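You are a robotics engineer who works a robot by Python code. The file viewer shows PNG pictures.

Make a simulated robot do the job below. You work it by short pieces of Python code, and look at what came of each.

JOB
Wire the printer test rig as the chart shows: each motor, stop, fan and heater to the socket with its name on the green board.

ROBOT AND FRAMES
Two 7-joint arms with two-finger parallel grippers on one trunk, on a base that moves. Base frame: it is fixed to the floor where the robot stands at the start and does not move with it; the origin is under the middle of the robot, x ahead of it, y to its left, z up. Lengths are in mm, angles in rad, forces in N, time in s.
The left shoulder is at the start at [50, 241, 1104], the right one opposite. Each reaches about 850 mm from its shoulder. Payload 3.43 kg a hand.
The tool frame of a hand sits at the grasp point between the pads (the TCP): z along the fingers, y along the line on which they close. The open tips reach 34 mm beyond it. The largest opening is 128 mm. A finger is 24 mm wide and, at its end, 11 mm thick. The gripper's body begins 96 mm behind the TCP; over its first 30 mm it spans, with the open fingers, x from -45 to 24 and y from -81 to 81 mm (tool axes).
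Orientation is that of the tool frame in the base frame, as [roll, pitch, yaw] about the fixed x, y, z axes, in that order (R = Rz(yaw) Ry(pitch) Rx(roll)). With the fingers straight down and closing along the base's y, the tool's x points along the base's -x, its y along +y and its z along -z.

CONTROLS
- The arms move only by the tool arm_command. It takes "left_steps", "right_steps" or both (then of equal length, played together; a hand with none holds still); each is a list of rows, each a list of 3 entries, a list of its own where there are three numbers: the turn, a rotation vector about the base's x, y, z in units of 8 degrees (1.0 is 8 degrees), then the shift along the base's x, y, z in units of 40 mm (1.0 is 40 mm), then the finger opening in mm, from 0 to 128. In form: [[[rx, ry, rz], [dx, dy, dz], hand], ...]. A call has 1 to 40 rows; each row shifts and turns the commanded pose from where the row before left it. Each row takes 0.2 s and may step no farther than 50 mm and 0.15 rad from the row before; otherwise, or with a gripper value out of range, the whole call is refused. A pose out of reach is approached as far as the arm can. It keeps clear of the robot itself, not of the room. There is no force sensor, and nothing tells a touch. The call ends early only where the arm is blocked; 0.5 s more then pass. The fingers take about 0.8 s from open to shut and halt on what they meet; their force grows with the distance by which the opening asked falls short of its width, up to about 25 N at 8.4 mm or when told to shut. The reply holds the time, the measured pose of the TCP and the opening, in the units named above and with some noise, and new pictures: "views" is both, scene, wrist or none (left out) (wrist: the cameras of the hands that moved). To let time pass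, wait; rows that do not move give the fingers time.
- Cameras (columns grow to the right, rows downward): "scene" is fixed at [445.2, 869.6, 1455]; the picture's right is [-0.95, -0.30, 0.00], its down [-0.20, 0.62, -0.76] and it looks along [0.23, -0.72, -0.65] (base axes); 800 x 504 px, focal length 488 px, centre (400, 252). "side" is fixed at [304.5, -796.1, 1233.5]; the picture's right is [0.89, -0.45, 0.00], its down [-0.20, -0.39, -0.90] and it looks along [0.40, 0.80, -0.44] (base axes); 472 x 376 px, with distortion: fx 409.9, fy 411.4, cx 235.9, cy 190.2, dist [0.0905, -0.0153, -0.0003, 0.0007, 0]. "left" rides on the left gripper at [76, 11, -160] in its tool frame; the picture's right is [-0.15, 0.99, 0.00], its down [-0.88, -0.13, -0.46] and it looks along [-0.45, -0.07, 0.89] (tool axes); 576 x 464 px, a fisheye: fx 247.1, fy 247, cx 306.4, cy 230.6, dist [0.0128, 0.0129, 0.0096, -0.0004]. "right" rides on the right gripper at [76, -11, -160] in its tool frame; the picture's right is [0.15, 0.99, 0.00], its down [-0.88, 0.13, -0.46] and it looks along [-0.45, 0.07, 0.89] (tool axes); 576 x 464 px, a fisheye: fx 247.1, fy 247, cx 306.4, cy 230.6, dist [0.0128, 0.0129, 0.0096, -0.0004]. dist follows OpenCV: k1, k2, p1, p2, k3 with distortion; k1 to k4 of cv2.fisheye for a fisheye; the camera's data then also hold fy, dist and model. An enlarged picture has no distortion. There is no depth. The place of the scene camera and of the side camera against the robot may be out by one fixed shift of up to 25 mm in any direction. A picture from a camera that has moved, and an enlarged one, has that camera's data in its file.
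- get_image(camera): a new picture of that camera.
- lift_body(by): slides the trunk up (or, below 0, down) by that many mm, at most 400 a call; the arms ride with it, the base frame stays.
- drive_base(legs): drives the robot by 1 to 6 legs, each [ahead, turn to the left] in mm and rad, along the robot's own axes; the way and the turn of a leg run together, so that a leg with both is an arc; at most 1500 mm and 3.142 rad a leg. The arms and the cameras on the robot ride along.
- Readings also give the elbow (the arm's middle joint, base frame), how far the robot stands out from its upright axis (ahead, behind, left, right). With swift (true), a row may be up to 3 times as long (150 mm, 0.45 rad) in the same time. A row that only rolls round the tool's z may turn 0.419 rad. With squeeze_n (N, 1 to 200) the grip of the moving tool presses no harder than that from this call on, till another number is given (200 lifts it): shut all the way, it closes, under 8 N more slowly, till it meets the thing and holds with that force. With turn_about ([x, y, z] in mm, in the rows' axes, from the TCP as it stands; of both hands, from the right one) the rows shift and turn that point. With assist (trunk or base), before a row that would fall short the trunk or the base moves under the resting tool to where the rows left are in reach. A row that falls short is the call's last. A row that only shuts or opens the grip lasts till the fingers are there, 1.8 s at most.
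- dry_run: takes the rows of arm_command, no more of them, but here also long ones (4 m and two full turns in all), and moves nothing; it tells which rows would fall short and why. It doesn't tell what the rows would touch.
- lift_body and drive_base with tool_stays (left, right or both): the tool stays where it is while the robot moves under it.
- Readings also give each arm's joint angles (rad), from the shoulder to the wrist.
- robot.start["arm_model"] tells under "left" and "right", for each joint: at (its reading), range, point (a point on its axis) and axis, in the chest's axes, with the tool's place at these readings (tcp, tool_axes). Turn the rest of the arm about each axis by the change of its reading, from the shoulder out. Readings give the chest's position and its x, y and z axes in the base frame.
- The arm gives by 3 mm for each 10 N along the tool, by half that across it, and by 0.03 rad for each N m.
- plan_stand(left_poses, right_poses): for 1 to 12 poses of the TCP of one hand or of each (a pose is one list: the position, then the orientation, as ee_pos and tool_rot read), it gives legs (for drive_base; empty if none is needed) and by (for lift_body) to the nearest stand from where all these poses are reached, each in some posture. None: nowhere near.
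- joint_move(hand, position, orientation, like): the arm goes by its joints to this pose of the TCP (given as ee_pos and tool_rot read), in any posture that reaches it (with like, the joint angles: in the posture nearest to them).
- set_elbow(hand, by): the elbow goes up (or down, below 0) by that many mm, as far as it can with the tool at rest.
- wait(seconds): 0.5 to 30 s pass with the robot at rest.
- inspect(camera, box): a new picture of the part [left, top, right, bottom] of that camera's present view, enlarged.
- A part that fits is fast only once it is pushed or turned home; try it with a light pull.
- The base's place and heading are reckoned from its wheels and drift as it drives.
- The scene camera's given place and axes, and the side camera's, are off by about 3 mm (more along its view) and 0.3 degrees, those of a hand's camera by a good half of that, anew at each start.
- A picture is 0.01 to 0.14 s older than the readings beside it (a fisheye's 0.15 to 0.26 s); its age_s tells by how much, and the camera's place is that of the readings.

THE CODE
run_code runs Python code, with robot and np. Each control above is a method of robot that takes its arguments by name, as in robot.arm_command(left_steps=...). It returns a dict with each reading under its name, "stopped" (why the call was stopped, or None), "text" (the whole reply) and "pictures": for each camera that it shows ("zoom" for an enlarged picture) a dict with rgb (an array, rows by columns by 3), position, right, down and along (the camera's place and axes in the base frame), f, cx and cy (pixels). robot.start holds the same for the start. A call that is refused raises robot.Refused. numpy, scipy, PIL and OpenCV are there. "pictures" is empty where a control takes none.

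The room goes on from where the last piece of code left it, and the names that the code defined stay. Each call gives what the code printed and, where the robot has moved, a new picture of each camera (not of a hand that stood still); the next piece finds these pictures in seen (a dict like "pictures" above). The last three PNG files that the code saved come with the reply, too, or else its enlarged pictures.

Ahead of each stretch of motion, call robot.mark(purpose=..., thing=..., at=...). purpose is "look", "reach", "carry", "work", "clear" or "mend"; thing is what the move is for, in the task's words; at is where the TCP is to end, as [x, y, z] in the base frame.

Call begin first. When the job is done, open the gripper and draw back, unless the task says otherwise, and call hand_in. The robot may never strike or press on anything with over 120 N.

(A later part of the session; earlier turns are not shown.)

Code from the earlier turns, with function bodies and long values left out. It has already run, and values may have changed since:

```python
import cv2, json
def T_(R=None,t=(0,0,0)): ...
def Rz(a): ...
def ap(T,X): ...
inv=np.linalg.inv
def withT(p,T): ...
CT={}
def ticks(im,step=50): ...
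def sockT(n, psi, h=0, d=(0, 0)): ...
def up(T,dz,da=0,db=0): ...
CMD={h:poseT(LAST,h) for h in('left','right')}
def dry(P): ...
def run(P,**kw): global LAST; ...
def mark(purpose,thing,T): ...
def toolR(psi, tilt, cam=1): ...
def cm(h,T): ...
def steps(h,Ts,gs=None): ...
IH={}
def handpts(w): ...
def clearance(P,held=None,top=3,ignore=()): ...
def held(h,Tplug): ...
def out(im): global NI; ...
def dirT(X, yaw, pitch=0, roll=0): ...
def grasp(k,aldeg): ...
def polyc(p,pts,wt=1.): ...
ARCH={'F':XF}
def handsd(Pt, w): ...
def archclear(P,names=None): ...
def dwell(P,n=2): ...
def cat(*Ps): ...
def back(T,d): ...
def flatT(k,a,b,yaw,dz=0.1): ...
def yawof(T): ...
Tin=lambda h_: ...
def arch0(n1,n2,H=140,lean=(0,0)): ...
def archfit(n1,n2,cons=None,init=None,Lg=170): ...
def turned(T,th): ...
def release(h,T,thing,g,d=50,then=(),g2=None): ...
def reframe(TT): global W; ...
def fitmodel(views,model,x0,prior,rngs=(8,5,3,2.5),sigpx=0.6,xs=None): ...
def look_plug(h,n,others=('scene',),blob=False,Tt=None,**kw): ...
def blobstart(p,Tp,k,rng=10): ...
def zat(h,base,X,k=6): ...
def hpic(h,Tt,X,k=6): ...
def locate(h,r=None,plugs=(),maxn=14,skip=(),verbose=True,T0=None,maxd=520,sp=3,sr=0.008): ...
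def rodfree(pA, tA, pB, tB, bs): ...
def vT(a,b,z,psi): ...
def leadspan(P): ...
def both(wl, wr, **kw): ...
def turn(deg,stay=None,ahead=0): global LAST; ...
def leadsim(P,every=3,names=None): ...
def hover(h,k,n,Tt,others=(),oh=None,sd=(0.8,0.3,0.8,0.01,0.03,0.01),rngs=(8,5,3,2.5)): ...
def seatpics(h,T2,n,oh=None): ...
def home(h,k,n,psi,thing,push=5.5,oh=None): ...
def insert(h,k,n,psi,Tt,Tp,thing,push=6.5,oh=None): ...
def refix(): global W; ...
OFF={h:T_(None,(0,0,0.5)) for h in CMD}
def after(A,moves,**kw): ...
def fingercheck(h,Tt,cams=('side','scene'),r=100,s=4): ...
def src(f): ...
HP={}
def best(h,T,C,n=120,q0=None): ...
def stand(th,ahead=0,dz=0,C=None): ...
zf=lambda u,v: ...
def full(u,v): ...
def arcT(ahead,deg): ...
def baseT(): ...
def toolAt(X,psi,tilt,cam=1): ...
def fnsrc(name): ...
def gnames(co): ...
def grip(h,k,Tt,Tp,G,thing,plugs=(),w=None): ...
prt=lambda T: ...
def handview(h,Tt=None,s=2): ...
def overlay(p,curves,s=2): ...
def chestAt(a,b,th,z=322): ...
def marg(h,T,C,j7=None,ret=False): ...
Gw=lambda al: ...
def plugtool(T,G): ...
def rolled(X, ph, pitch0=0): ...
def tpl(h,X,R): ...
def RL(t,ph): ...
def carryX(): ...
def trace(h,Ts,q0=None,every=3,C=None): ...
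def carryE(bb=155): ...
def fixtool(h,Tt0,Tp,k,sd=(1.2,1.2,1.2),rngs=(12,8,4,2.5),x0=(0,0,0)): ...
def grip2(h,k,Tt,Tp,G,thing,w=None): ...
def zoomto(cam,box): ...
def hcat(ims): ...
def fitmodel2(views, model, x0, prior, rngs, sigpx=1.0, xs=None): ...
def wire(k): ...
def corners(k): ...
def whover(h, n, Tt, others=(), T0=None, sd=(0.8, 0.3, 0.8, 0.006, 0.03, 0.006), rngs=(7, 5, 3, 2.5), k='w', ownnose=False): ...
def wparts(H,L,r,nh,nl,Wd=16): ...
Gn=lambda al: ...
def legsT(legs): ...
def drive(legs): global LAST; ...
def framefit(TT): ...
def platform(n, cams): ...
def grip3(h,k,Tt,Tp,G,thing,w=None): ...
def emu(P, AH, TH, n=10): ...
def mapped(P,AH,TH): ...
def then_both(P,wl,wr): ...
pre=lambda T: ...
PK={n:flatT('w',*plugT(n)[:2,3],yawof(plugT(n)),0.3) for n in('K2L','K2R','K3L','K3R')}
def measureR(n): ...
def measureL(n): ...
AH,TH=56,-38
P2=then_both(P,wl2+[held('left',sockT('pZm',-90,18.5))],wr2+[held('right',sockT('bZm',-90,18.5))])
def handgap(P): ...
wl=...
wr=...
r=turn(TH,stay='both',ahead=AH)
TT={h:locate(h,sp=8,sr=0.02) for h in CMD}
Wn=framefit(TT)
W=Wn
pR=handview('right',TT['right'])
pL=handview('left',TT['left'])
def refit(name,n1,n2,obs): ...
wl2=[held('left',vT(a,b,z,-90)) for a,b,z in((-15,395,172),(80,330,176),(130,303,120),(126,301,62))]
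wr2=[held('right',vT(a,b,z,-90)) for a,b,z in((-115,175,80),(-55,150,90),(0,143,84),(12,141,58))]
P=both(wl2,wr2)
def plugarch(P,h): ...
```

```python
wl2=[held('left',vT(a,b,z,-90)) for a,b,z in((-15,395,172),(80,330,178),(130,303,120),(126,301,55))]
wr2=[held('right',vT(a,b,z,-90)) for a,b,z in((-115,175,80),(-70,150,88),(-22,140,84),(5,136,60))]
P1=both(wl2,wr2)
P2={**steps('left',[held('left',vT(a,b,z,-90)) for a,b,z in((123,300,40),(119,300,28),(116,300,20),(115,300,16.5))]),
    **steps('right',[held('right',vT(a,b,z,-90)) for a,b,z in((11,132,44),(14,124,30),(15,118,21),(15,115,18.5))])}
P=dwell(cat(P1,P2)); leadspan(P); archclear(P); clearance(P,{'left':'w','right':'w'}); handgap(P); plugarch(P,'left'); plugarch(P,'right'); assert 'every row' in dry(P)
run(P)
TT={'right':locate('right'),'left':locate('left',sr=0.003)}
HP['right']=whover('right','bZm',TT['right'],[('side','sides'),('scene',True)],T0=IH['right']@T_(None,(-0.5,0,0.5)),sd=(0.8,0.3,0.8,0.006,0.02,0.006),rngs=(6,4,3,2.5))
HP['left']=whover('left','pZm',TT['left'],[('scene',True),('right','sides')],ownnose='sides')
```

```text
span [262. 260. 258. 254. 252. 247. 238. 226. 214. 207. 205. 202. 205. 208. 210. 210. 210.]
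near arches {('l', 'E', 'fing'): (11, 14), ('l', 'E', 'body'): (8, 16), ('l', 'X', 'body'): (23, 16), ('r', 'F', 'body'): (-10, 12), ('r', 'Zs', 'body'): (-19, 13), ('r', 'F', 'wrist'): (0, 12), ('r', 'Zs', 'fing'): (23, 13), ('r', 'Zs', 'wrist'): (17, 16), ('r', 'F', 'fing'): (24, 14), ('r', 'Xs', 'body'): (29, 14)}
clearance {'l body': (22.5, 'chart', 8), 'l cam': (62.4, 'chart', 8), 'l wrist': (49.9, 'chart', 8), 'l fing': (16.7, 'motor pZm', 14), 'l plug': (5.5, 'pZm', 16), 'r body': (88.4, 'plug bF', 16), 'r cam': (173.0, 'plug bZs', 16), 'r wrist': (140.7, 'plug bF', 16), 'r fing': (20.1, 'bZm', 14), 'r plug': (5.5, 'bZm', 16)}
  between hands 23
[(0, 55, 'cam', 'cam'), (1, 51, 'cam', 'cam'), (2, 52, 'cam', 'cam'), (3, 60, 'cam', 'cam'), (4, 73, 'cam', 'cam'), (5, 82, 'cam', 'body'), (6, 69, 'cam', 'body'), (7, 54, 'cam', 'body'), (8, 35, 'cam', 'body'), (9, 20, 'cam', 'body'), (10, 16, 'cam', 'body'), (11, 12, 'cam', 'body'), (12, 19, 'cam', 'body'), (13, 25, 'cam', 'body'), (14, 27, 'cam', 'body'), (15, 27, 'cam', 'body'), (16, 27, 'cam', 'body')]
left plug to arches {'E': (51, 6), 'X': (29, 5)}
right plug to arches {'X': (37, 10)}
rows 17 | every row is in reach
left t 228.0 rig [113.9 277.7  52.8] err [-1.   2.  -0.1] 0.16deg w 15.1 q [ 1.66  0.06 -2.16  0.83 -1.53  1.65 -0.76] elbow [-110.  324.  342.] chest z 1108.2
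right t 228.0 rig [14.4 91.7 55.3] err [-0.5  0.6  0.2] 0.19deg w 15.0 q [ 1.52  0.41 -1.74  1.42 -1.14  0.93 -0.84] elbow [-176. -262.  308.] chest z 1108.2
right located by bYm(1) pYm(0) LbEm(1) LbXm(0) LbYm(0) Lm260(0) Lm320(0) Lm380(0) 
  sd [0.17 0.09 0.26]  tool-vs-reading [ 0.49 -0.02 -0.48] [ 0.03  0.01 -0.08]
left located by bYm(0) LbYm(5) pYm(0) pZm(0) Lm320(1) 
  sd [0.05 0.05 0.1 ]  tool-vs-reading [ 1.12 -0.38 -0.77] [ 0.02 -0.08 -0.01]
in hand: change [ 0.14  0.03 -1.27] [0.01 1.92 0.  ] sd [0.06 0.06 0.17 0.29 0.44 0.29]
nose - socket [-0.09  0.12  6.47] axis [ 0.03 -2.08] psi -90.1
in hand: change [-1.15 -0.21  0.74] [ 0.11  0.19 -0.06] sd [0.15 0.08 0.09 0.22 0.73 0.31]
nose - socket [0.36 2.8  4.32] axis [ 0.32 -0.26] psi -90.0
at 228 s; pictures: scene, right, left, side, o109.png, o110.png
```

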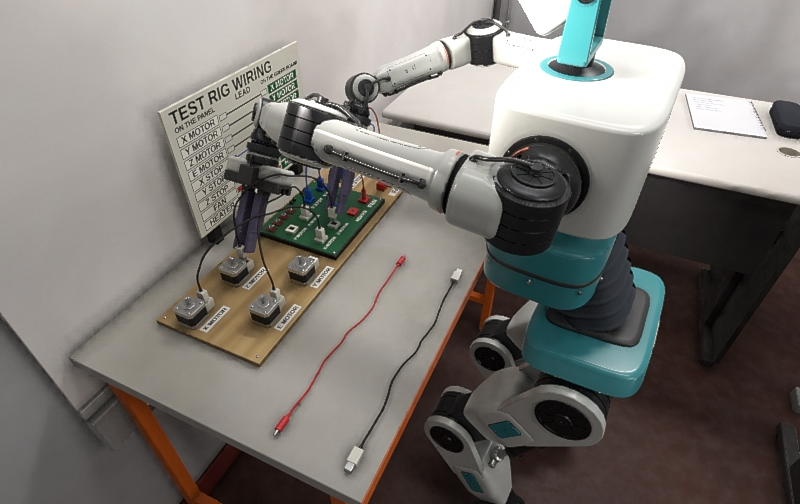

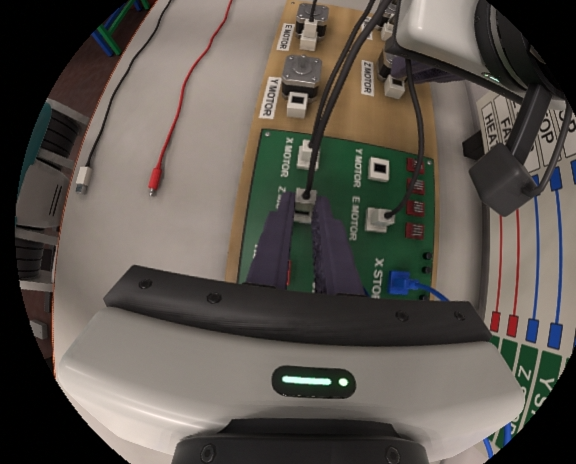

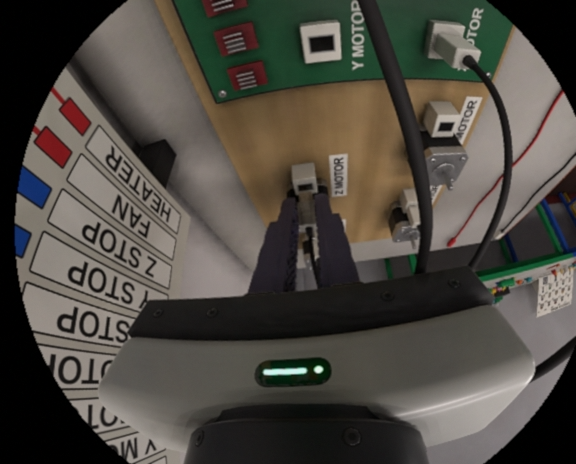

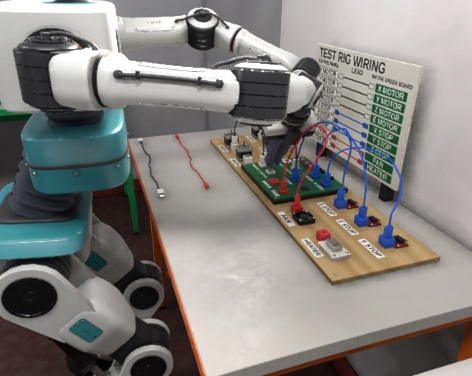

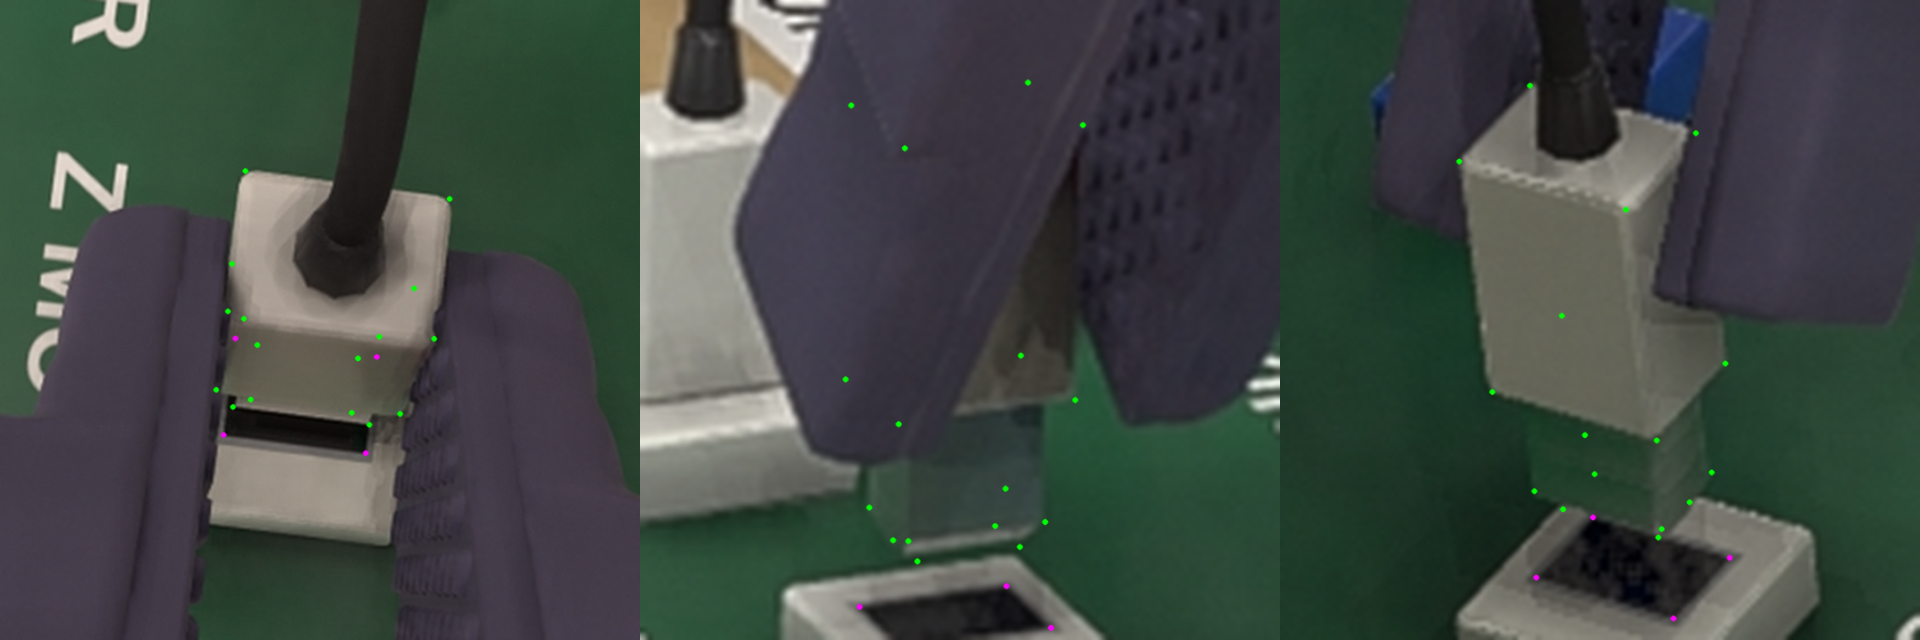

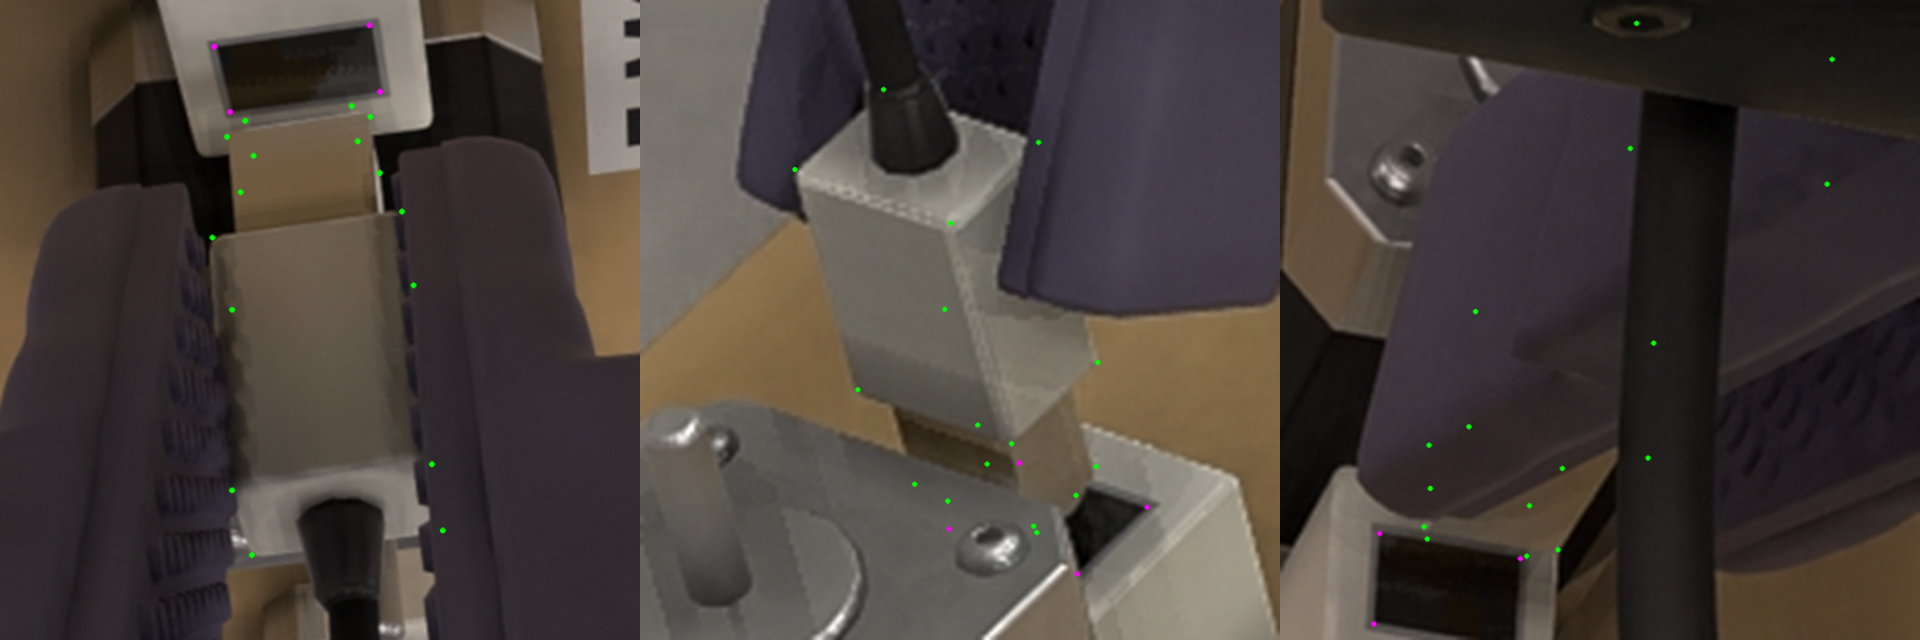

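```python
ok=insert('left','w','pZm',-90,TT['left'],HP['left'],'white plug in the socket of the Z MOTOR',oh='right'); print(ok)
```

```text
left offset [ 0.1  -1.5   0.91] [0.07 0.21 0.04]
left t 229.5 rig [114.3 273.1  42.5] err [-0.8  0.4 -0. ] 0.31deg w 15.1 q [ 1.63  0.03 -2.17  0.77 -1.53  1.65 -0.78] elbow [-108.  310.  331.] chest z 1108.2
left located by bYm(0) LbYm(5) pYm(0) Lm320(0) 
  sd [0.07 0.09 0.24]  tool-vs-reading [0.63 1.43 0.95] [-0.28 -0.34 -0.02]
half in: plug - seat [-0.14  0.25  8.86] nose in by 4.1
left t 230.6 rig [114.5 274.2  34. ] err [-0.4  1.7  5. ] 0.68deg w 15.1 q [ 1.6   0.01 -2.17  0.74 -1.54  1.64 -0.79] elbow [-107.  309.  325.] chest z 1109.0
left t 231.5 rig [114.7 274.7  34.4] err [-0.1  2.2 -2.6] 0.39deg w 15.1 q [ 1.61  0.02 -2.17  0.75 -1.53  1.64 -0.79] elbow [-109.  310.  322.] chest z 1107.4
left located by bYm(0) LbYm(5) pYm(0) Lm320(0) 
  sd [0.06 0.1  0.23]  tool-vs-reading [ 0.7  -0.07 -0.07] [-0.21 -0.27  0.02]
under pull: plug - seat [ 0.26  0.26 -0.38]
True
at 232 s; pictures: scene, left, side, o111.png
```

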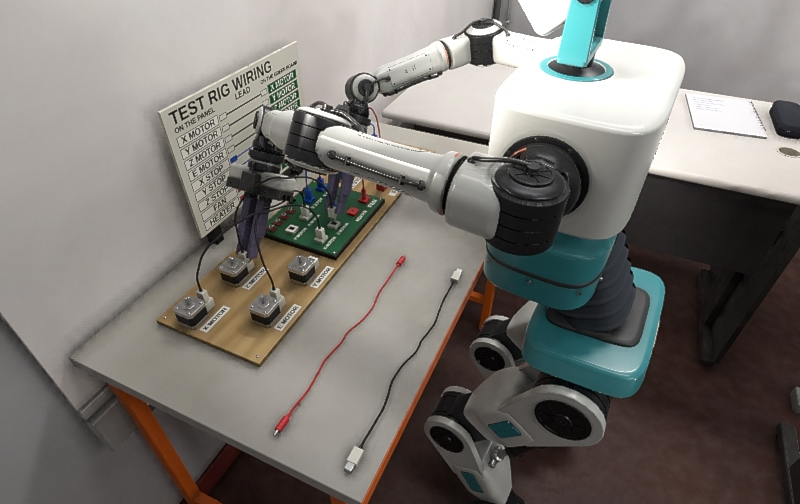

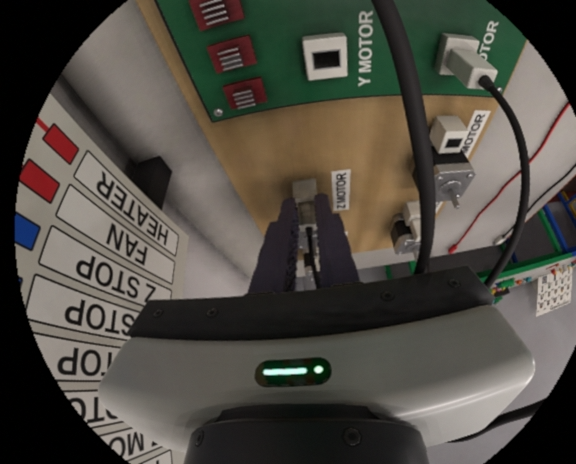

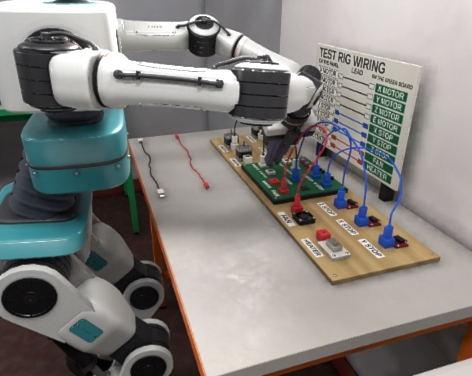

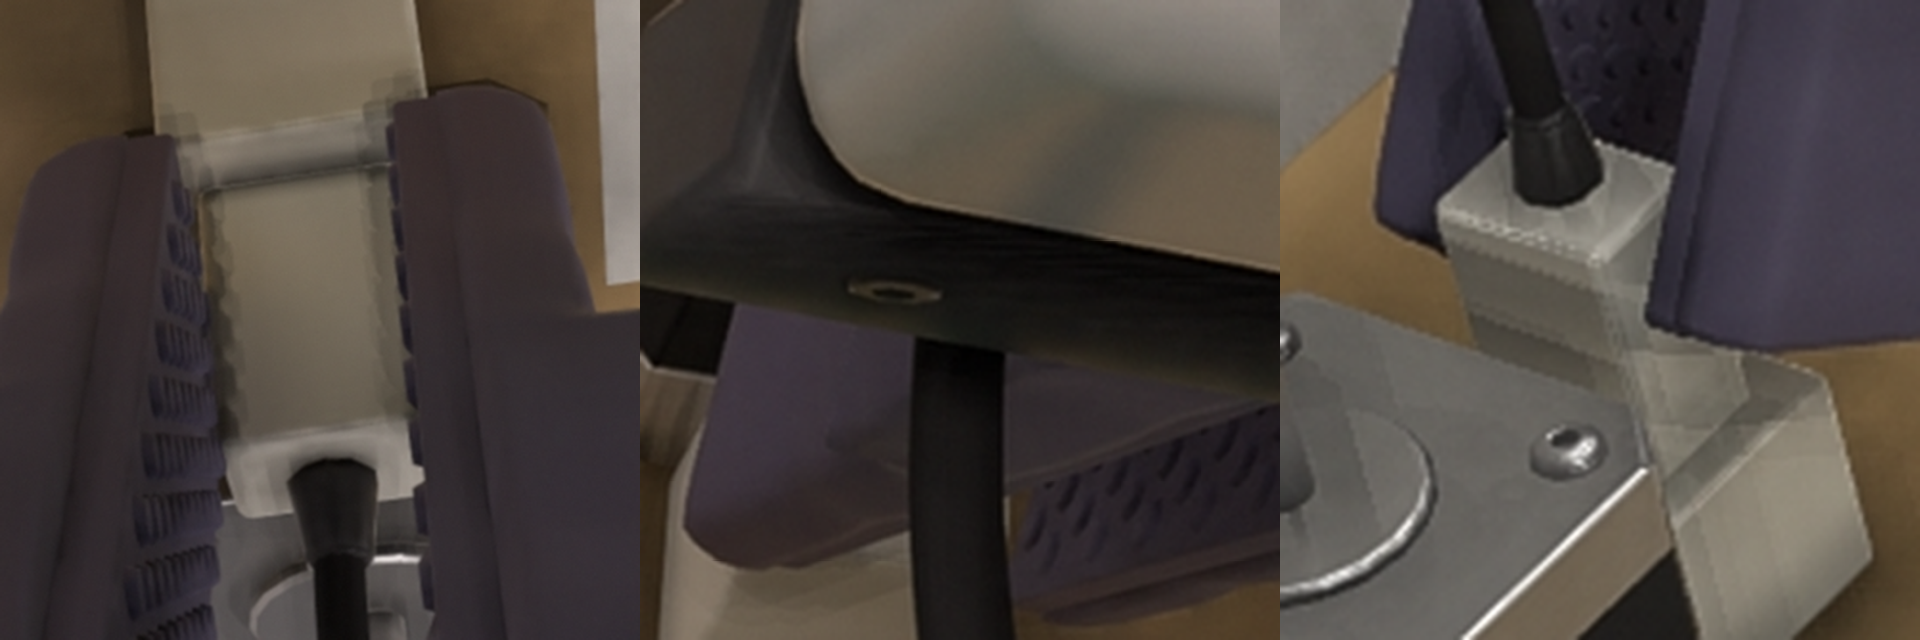

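```python
TT['left']=insert.T; TT['right']=locate('right')
ok=insert('right','w','bZm',-90,TT['right'],HP['right'],'white plug in the Z MOTOR socket on the board'); print(ok)
TT['right']=insert.T
zs=withT(robot.inspect(camera='scene',box=[200,130,370,290])['pictures']['zoom'],CT['scene'])
out(ticks(cv2.resize(zs['rgb'],None,fx=2,fy=2,interpolation=cv2.INTER_CUBIC)))
```

```text
right located by bYm(1) pYm(0) LbEm(1) LbXm(0) LbYm(0) Lm260(0) Lm320(0) Lm380(0) 
  sd [0.17 0.09 0.26]  tool-vs-reading [-0.35  0.44 -0.59] [ 0.03  0.02 -0.05]
right offset [-0.04 -1.04  0.16] [0.16 0.   0.07]
right t 233.0 rig [14.7 87.8 43.2] err [-0.4 -0.9  1.6] 0.49deg w 14.9 q [ 1.47  0.44 -1.71  1.41 -1.12  0.9  -0.9 ] elbow [-183. -271.  291.] chest z 1107.6
right located by bYm(1) pYm(1) LbEm(1) LbXm(0) LbYm(0) Lm260(0) Lm320(0) Lm380(0) 
  sd [0.16 0.09 0.25]  tool-vs-reading [ 0.54  1.37 -0.35] [-0.15  0.02  0.03]
half in: plug - seat [ 0.19 -0.33  8.6 ] nose in by 4.4
right t 234.1 rig [15.  89.6 34.3] err [0.2 0.6 6.2] 0.57deg w 14.9 q [ 1.45  0.43 -1.72  1.39 -1.13  0.89 -0.92] elbow [-186. -270.  287.] chest z 1107.3
right t 235.0 rig [14.7 90.  34.6] err [ 0.   1.  -1.5] 0.25deg w 14.9 q [ 1.46  0.43 -1.72  1.41 -1.14  0.89 -0.9 ] elbow [-183. -270.  289.] chest z 1107.8
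right located by bYm(1) pYm(1) LbEm(1) LbXm(1) LbYm(0) Lm260(1) Lm320(0) Lm380(0) 
  sd [0.14 0.09 0.23]  tool-vs-reading [ 0.42 -0.64 -0.81] [ 0.07 -0.01  0.02]
under pull: plug - seat [ 0.2  -0.19 -0.52]
True
at 235 s; pictures: scene, right, side, o112.png, o113.png
```

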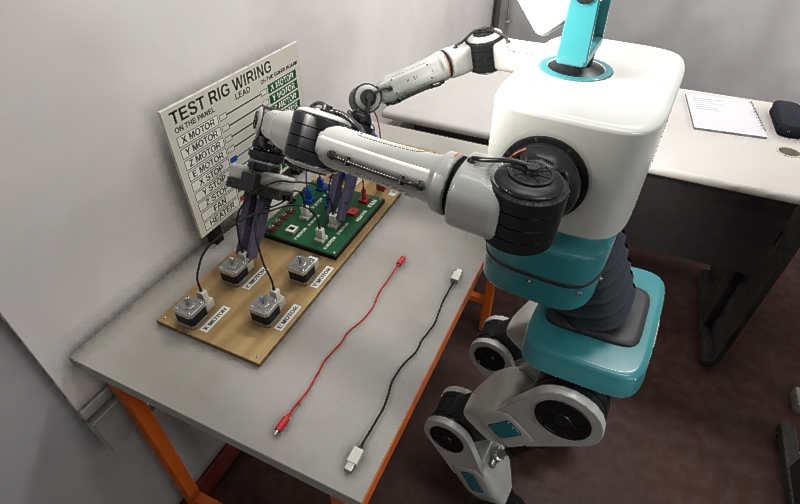

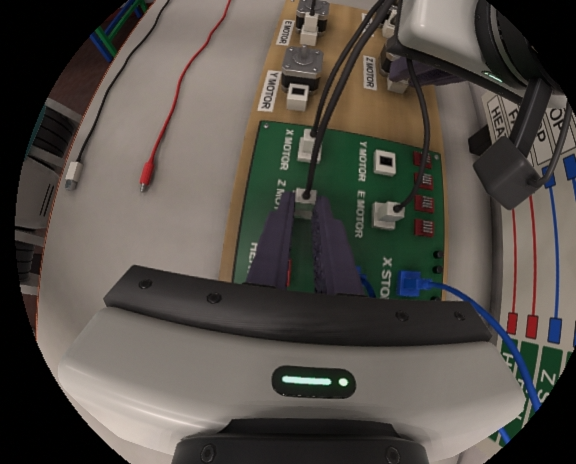

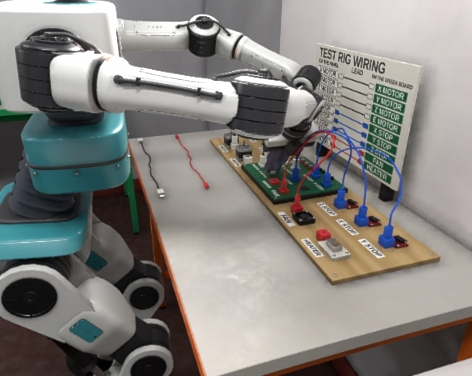

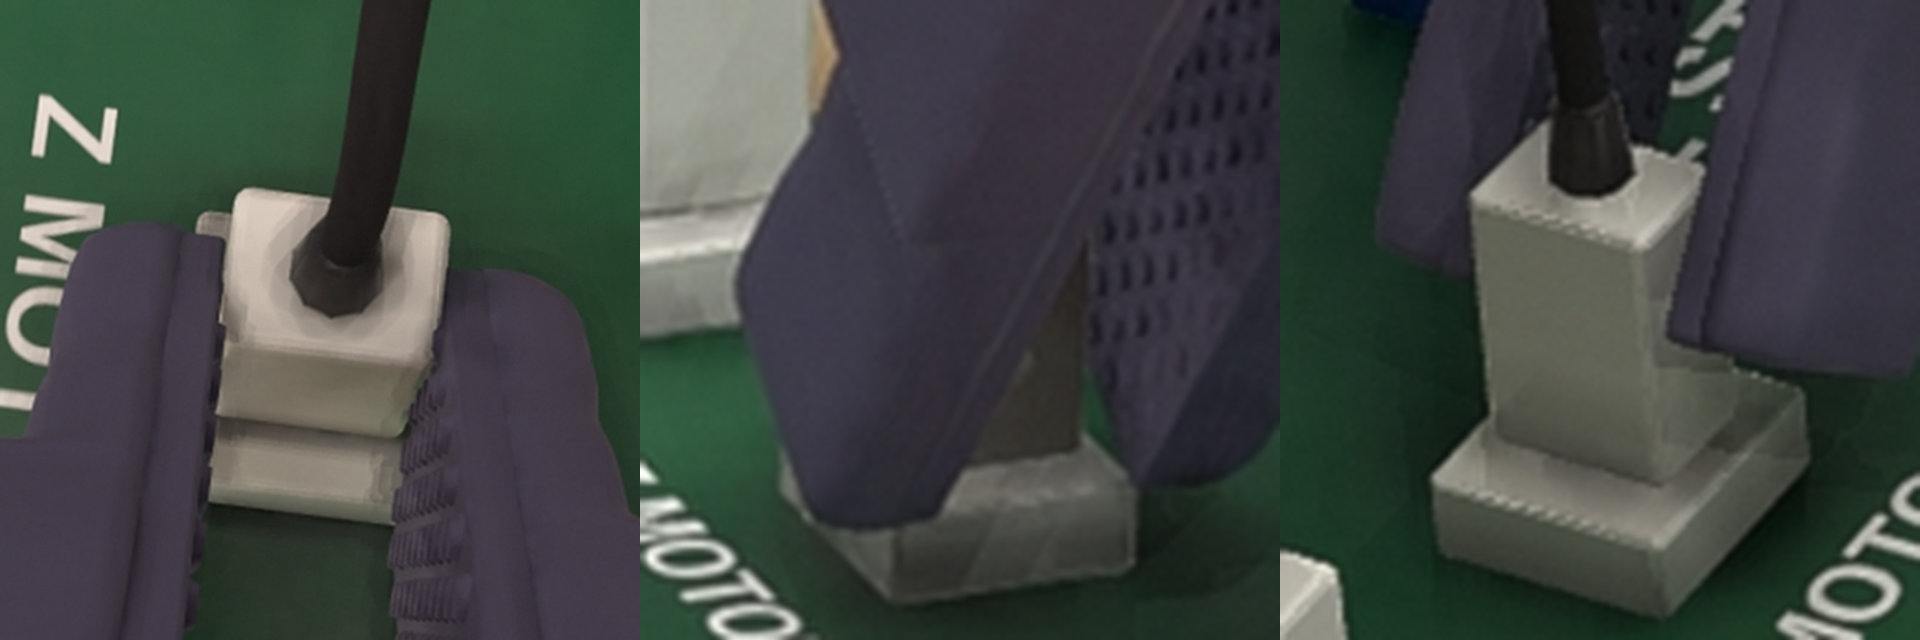

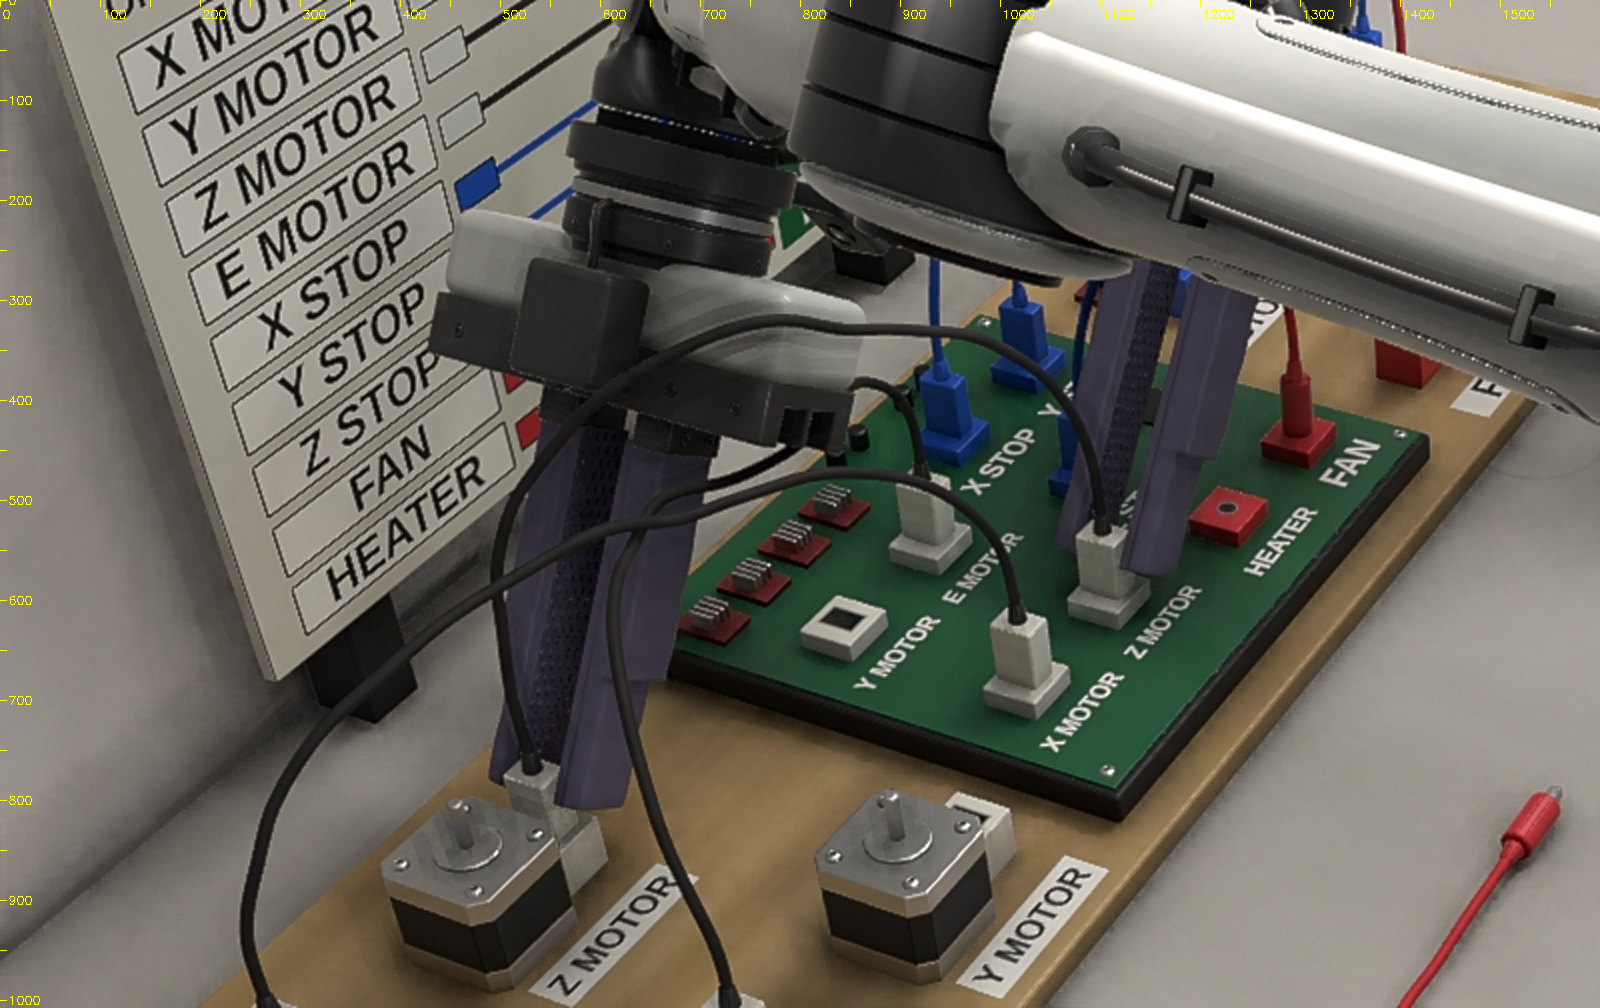

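```python
pR=handview('right',TT['right']); pL=handview('left',TT['left'])
ARCH['Z']=archfit('bZm','pZm'); print(np.round(ARCH['Z'][::4]))
B0=baseT(); AH,TH=-85,41; Bn=B0@arcT(AH,TH); pre=lambda T:B0@inv(Bn)@T; print(Bn[:2,3])
GmL,GmR=Gw(55),Gw(55); GL=PK['K3L']@GmL; GR=PK['K3R']@GmR
SL=held('left',sockT('pZm',-90)); SR=held('right',sockT('bZm',-90))
R1=toolAt((-275,150,85),-75,-15); L1=T_(Rz(np.radians(25))@RL(10,0),(-265,545,215))
print(np.round(pre(L1)[:3,3]),np.round(pre(R1)[:3,3]))
A={**steps('left',[SL,SL],[0,22]),**steps('right',[SR,SR],[0,22])}
B=after(A,{'left':dict(w=[cm('left',back(SL,34)),up(back(SL,100),0,17,0),up(back(SL,105),105,12,5),up(back(SL,105),110,-40,30),pre(L1)],g=[22,22,22,24,24],vmax=32,delay=2),
           'right':dict(w=[cm('right',up(SR,52,0,-10)),up(SR,108,-10,-14),up(SR,112,-110,-30),pre(R1)],g=[22,22,22,25])})
PA=cat(A,B); clearance(PA); handgap(PA); dry(PA)
for i in range(2,len(PA['left'][0])): print(i,end=' '); archclear({h:([PA[h][0][i]],[22]) for h in PA})
IHs=dict(IH); IH['left']=inv(GmL); IH['right']=inv(GmR)
L2=T_(RL(6,0),(-275,560,75))
PB=after(PA,{'right':dict(w=[pre(up(GR,20)),pre(GR),pre(held('right',dirT((-284,149,-12),-90,52)))],g=24),'left':dict(w=[pre(L2)])}); PC=after(cat(PA,PB),{'left':dict(w=[pre(up(GL,20)),pre(GL)],g=24)})
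PP=cat(PA,PB,PC); dry(PP); IH.update(IHs); Q=trace('left',PP['left'][0],every=8); Q=trace('right',PP['right'][0],every=8)
```

```text
[[ 15. 115.  30.]
 [ 18. 120.  78.]
 [ 27. 137. 121.]
 [ 44. 168. 153.]
 [ 65. 208. 165.]
 [ 87. 248. 152.]
 [103. 279. 119.]
 [112. 295.  76.]
 [115. 300.  28.]]
[-571.56   88.84]
[ 39. 254. 215.] [-227.  -37.   85.]
clearance {'l body': (20.1, 'chart', 8), 'l cam': (60.1, 'chart', 8), 'l wrist': (47.4, 'chart', 8), 'l fing': (-2.5, 'plug pZm', 0), 'r body': (65.3, 'plug bF', 1), 'r cam': (151.4, 'plug bZs', 0), 'r wrist': (115.9, 'plug pF', 1), 'r fing': (-2.5, 'plug bZm', 0)}
  between hands 31
[(0, 30, 'cam', 'body'), (1, 30, 'cam', 'body'), (2, 30, 'cam', 'body'), (3, 44, 'cam', 'body'), (4, 47, 'cam', 'fing'), (5, 54, 'wrist', 'body'), (6, 81, 'cam', 'body'), (7, 109, 'cam', 'body'), (8, 133, 'cam', 'body'), (9, 151, 'cam', 'body'), (10, 163, 'body', 'cam'), (11, 166, 'body', 'cam'), (12, 158, 'body', 'cam'), (13, 155, 'body', 'cam'), (14, 161, 'cam', 'cam'), (15, 159, 'cam', 'wrist'), (16, 155, 'cam', 'wrist'), (17, 156, 'cam', 'wrist'), (18, 157, 'cam', 'wrist')]
rows 19 | every row is in reach
2 near arches {('l', 'E', 'fing'): (5, 0), ('l', 'E', 'body'): (-7, 0), ('l', 'E', 'cam'): (29, 0), ('l', 'X', 'body'): (14, 0), ('l', 'Z', 'fing'): (13, 0), ('l', 'Z', 'body'): (-7, 0), ('l', 'Z', 'wrist'): (14, 0), ('r', 'F', 'fing'): (18, 0), ('r', 'F', 'body'): (-15, 0), ('r', 'F', 'wrist'): (0, 0), ('r', 'Zs', 'fing'): (18, 0), ('r', 'Zs', 'body'): (-6, 0), ('r', 'Zs', 'wrist'): (17, 0), ('r', 'Xs', 'body'): (28, 0), ('r', 'Z', 'fing'): (11, 0)}
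3 near arches {('l', 'E', 'fing'): (5, 0), ('l', 'E', 'body'): (-7, 0), ('l', 'E', 'cam'): (29, 0), ('l', 'X', 'body'): (14, 0), ('l', 'Z', 'fing'): (13, 0), ('l', 'Z', 'body'): (-7, 0), ('l', 'Z', 'wrist'): (14, 0), ('r', 'F', 'fing'): (18, 0), ('r', 'F', 'body'): (-4, 0), ('r', 'F', 'wrist'): (0, 0), ('r', 'Zs', 'fing'): (19, 0), ('r', 'Zs', 'body'): (-14, 0), ('r', 'Zs', 'wrist'): (26, 0), ('r', 'Z', 'fing'): (10, 0)}
4 near arches {('l', 'E', 'fing'): (4, 0), ('l', 'E', 'body'): (0, 0), ('l', 'X', 'body'): (19, 0), ('l', 'Z', 'fing'): (13, 0), ('l', 'Z', 'body'): (-11, 0), ('l', 'Z', 'wrist'): (18, 0), ('r', 'F', 'fing'): (28, 0), ('r', 'F', 'body'): (-1, 0), ('r', 'F', 'wrist'): (26, 0), ('r', 'Zs', 'fing'): (26, 0), ('r', 'Zs', 'body'): (1, 0), ('r', 'Z', 'fing'): (16, 0)}
5 near arches {('l', 'E', 'fing'): (6, 0), ('l', 'E', 'body'): (16, 0), ('l', 'Z', 'fing'): (17, 0), ('l', 'Z', 'body'): (-11, 0), ('r', 'F', 'body'): (21, 0), ('r', 'Zs', 'body'): (29, 0)}
6 near arches {('l', 'E', 'fing'): (10, 0), ('l', 'Z', 'fing'): (29, 0), ('l', 'Z', 'body'): (0, 0)}
7 near arches {('l', 'E', 'fing'): (17, 0), ('l', 'Z', 'body'): (29, 0)}
8 near arches {('l', 'E', 'fing'): (21, 0), ('l', 'Z', 'fing'): (27, 0)}
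9 near arches {('l', 'E', 'fing'): (28, 0), ('l', 'Z', 'fing'): (15, 0)}
10 near arches {('l', 'Z', 'fing'): (21, 0)}
11 near arches {('l', 'Z', 'fing'): (28, 0)}
12 near arches {}
13 near arches {}
14 near arches {}
15 near arches {('l', 'Z', 'fing'): (30, 0)}
16 near arches {('l', 'Z', 'fing'): (26, 0)}
17 near arches {('l', 'Z', 'fing'): (25, 0)}
18 near arches {('l', 'Z', 'fing'): (26, 0)}
rows 43 | every row is in reach
0 [ 1.62  0.02 -2.17  0.76 -1.53  1.64 -0.78] 0.0
8 [ 1.67 -0.23 -2.13  0.32 -1.5   1.82 -1.02] 0.0
16 [ 2.04  0.4  -1.9   1.38 -1.32  1.73 -0.81] 0.0
24 [ 1.8   0.62 -1.93  1.6  -1.49  1.37 -1.25] 0.0
32 [ 1.8   0.62 -1.93  1.6  -1.49  1.37 -1.25] 0.0
40 [ 1.72  0.15 -2.26  1.75 -2.04  1.65 -0.51] 0.0
42 [ 1.65  0.08 -2.31  1.69 -2.08  1.68 -0.45] 0.0
0 [ 1.46  0.43 -1.72  1.4  -1.14  0.89 -0.9 ] 0.0
8 [ 1.79  0.73 -1.76  2.04 -1.22  0.96 -0.39] 0.0
16 [ 2.01  0.38 -2.01  2.25 -1.26  1.34  0.48] 0.0
24 [ 1.71 -0.06 -2.21  1.61 -0.97  1.68  0.47] 0.0
32 [ 1.99  0.41 -2.2   2.35 -1.52  1.04  0.83] 0.0
40 [ 2.    0.43 -2.21  2.37 -1.56  1.02  0.85] 0.0
42 [ 2.    0.43 -2.21  2.37 -1.56  1.02  0.85] 0.0
at 235 s; pictures: scene, side
```

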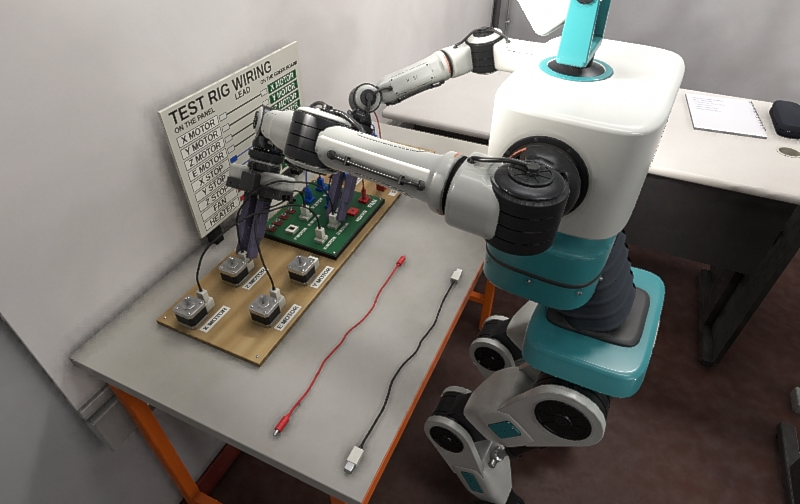

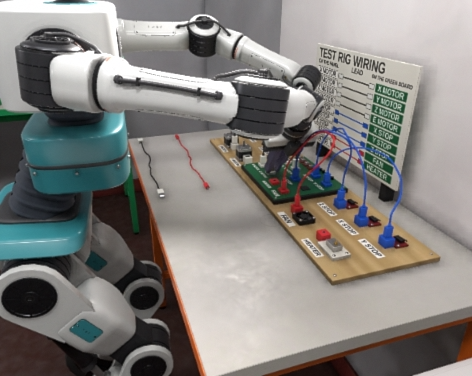

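```python
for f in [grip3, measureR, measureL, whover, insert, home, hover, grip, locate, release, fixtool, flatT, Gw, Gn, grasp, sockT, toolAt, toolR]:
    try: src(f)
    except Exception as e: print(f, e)
for h in PA:
    print(h)
    for T,g in zip(*PA[h]): print(np.round((inv(W)@T)[:3,3]), g)
ims=[robot.get_image(camera=c)['pictures'][c]['rgb'] for c in ('scene','side','left','right')]
from PIL import Image
Image.fromarray(ims[0]).resize((1600,1008)).save('/tmp/a.png'); Image.fromarray(ims[1]).resize((944,752)).save('/tmp/b.png'); Image.fromarray(np.hstack(ims[2:])).save('/tmp/c.png')
```

```text
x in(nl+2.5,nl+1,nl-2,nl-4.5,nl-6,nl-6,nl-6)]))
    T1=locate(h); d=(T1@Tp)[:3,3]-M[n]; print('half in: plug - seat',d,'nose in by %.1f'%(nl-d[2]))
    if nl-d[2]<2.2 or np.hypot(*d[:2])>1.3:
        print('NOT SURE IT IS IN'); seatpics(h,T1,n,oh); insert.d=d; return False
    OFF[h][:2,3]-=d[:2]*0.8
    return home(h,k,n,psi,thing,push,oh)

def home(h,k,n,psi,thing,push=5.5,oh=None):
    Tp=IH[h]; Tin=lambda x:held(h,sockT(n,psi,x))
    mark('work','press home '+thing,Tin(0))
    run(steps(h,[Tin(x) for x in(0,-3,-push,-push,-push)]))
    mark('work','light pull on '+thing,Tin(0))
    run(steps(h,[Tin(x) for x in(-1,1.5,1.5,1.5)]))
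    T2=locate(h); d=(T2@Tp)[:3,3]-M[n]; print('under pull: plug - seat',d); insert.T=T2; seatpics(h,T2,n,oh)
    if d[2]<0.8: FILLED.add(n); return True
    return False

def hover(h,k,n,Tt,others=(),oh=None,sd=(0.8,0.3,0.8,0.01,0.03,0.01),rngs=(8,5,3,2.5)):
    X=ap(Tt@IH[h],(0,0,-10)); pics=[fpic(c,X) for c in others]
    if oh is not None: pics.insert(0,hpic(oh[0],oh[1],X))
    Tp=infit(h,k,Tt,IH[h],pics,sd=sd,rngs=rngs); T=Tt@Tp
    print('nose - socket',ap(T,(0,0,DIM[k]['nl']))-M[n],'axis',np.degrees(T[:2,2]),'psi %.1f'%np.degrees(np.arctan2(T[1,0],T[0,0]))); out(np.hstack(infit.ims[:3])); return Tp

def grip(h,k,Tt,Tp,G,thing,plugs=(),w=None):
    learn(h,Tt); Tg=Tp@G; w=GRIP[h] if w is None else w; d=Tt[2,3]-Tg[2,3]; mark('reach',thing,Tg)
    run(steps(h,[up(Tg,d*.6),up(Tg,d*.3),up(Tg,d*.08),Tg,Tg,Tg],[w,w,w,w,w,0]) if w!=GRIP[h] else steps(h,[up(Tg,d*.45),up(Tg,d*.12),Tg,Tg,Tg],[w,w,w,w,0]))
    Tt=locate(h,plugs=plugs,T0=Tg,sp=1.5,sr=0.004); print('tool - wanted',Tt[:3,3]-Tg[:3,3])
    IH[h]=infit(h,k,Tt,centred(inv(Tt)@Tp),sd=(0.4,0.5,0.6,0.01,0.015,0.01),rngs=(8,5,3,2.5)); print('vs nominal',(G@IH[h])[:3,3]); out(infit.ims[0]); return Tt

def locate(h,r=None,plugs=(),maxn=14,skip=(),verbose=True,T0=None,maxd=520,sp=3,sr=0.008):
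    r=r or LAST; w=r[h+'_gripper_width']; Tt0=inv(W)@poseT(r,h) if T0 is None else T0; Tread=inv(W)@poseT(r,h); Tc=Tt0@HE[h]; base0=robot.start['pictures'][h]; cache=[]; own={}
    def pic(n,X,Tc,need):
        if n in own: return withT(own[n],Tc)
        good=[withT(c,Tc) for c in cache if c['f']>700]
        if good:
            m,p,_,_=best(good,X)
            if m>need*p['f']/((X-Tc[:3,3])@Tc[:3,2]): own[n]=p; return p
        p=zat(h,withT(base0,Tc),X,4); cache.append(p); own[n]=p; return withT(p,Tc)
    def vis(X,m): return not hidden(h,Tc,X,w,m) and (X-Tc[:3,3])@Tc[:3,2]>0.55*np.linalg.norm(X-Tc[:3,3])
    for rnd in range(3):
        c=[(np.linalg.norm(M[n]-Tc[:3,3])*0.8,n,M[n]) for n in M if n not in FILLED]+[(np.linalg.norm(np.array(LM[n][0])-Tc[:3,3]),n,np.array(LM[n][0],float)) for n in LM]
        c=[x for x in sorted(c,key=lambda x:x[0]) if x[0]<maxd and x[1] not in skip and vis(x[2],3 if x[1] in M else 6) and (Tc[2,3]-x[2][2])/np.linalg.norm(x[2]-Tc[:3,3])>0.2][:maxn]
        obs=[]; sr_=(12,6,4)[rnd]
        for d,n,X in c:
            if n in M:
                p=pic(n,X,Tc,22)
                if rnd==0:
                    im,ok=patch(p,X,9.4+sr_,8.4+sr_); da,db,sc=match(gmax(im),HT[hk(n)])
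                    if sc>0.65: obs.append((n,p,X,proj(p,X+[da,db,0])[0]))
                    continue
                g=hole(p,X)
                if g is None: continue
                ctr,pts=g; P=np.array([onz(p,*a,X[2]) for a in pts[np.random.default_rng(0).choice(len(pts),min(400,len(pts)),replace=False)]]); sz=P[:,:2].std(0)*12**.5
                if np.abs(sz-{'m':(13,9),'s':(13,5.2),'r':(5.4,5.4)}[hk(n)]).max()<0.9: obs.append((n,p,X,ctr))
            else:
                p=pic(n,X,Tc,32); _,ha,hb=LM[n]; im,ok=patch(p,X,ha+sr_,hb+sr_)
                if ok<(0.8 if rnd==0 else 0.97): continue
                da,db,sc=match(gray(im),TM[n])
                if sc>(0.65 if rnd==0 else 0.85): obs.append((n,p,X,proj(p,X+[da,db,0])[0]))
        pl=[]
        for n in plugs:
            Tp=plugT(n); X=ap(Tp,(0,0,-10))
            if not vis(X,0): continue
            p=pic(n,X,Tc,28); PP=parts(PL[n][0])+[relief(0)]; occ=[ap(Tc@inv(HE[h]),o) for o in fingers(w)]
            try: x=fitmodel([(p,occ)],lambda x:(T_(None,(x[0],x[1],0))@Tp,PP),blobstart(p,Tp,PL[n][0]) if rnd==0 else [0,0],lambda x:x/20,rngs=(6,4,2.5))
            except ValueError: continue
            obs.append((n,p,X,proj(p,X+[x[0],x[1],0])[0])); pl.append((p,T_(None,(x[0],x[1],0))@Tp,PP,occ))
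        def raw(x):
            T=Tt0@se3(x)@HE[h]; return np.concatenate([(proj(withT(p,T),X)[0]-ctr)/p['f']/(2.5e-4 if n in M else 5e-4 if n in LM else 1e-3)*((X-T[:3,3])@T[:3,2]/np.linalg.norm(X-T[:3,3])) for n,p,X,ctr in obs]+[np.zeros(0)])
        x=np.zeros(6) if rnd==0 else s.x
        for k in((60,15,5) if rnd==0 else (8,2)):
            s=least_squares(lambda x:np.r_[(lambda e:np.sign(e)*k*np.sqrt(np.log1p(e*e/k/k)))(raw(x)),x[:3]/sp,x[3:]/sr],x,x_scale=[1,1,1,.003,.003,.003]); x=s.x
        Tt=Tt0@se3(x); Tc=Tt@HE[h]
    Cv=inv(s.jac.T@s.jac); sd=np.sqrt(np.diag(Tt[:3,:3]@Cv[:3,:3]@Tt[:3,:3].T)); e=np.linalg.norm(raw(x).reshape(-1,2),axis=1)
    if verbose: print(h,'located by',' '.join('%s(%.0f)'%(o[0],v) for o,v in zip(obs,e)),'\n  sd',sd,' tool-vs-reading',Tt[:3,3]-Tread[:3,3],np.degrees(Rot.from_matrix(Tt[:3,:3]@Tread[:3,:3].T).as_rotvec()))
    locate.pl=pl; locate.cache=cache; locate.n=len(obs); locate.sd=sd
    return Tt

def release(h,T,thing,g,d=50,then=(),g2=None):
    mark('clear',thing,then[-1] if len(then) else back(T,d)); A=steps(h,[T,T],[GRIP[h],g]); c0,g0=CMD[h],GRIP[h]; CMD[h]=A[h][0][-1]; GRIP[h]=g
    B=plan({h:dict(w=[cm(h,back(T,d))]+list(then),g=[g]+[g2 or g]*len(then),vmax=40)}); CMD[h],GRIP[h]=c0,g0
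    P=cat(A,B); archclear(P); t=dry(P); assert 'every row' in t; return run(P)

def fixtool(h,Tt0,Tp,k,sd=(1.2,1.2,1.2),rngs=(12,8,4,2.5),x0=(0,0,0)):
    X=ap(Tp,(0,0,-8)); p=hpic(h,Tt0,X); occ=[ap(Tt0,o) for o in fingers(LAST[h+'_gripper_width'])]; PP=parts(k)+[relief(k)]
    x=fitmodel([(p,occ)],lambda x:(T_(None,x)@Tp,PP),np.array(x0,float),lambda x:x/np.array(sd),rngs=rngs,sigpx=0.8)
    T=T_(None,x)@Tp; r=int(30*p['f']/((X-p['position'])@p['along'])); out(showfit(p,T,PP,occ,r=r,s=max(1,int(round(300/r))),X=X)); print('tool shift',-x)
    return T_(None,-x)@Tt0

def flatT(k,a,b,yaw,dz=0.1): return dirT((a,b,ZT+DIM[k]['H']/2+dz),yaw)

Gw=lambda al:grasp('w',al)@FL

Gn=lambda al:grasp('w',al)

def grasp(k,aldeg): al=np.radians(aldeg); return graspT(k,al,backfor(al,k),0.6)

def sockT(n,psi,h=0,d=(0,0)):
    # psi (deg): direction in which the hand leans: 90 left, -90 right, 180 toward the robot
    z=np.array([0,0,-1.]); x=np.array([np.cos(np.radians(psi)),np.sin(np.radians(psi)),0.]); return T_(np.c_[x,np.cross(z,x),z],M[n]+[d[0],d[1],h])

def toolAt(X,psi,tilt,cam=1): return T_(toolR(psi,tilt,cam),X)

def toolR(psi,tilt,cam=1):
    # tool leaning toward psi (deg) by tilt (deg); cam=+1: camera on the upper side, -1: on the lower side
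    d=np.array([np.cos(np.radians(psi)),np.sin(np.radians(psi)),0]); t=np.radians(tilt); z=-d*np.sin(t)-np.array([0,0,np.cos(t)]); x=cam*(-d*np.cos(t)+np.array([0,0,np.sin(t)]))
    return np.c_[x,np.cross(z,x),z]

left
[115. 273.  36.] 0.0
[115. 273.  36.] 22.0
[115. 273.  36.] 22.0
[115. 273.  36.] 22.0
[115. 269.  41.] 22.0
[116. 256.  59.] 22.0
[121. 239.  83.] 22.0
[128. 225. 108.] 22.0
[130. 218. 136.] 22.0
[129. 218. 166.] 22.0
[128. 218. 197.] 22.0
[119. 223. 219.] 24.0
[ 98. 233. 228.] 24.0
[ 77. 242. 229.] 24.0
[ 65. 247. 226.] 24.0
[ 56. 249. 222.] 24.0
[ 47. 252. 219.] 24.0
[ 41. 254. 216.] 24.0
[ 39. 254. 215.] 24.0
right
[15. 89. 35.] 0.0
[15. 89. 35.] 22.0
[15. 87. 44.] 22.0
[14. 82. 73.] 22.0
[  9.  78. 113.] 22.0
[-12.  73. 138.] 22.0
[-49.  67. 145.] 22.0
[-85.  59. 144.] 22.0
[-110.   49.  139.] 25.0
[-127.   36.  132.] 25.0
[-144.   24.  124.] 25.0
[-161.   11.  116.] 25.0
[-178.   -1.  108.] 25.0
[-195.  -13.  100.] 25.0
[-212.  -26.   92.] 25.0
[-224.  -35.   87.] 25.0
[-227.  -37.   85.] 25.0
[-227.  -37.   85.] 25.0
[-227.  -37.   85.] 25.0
at 235 s; pictures: a.png, b.png, c.png
```

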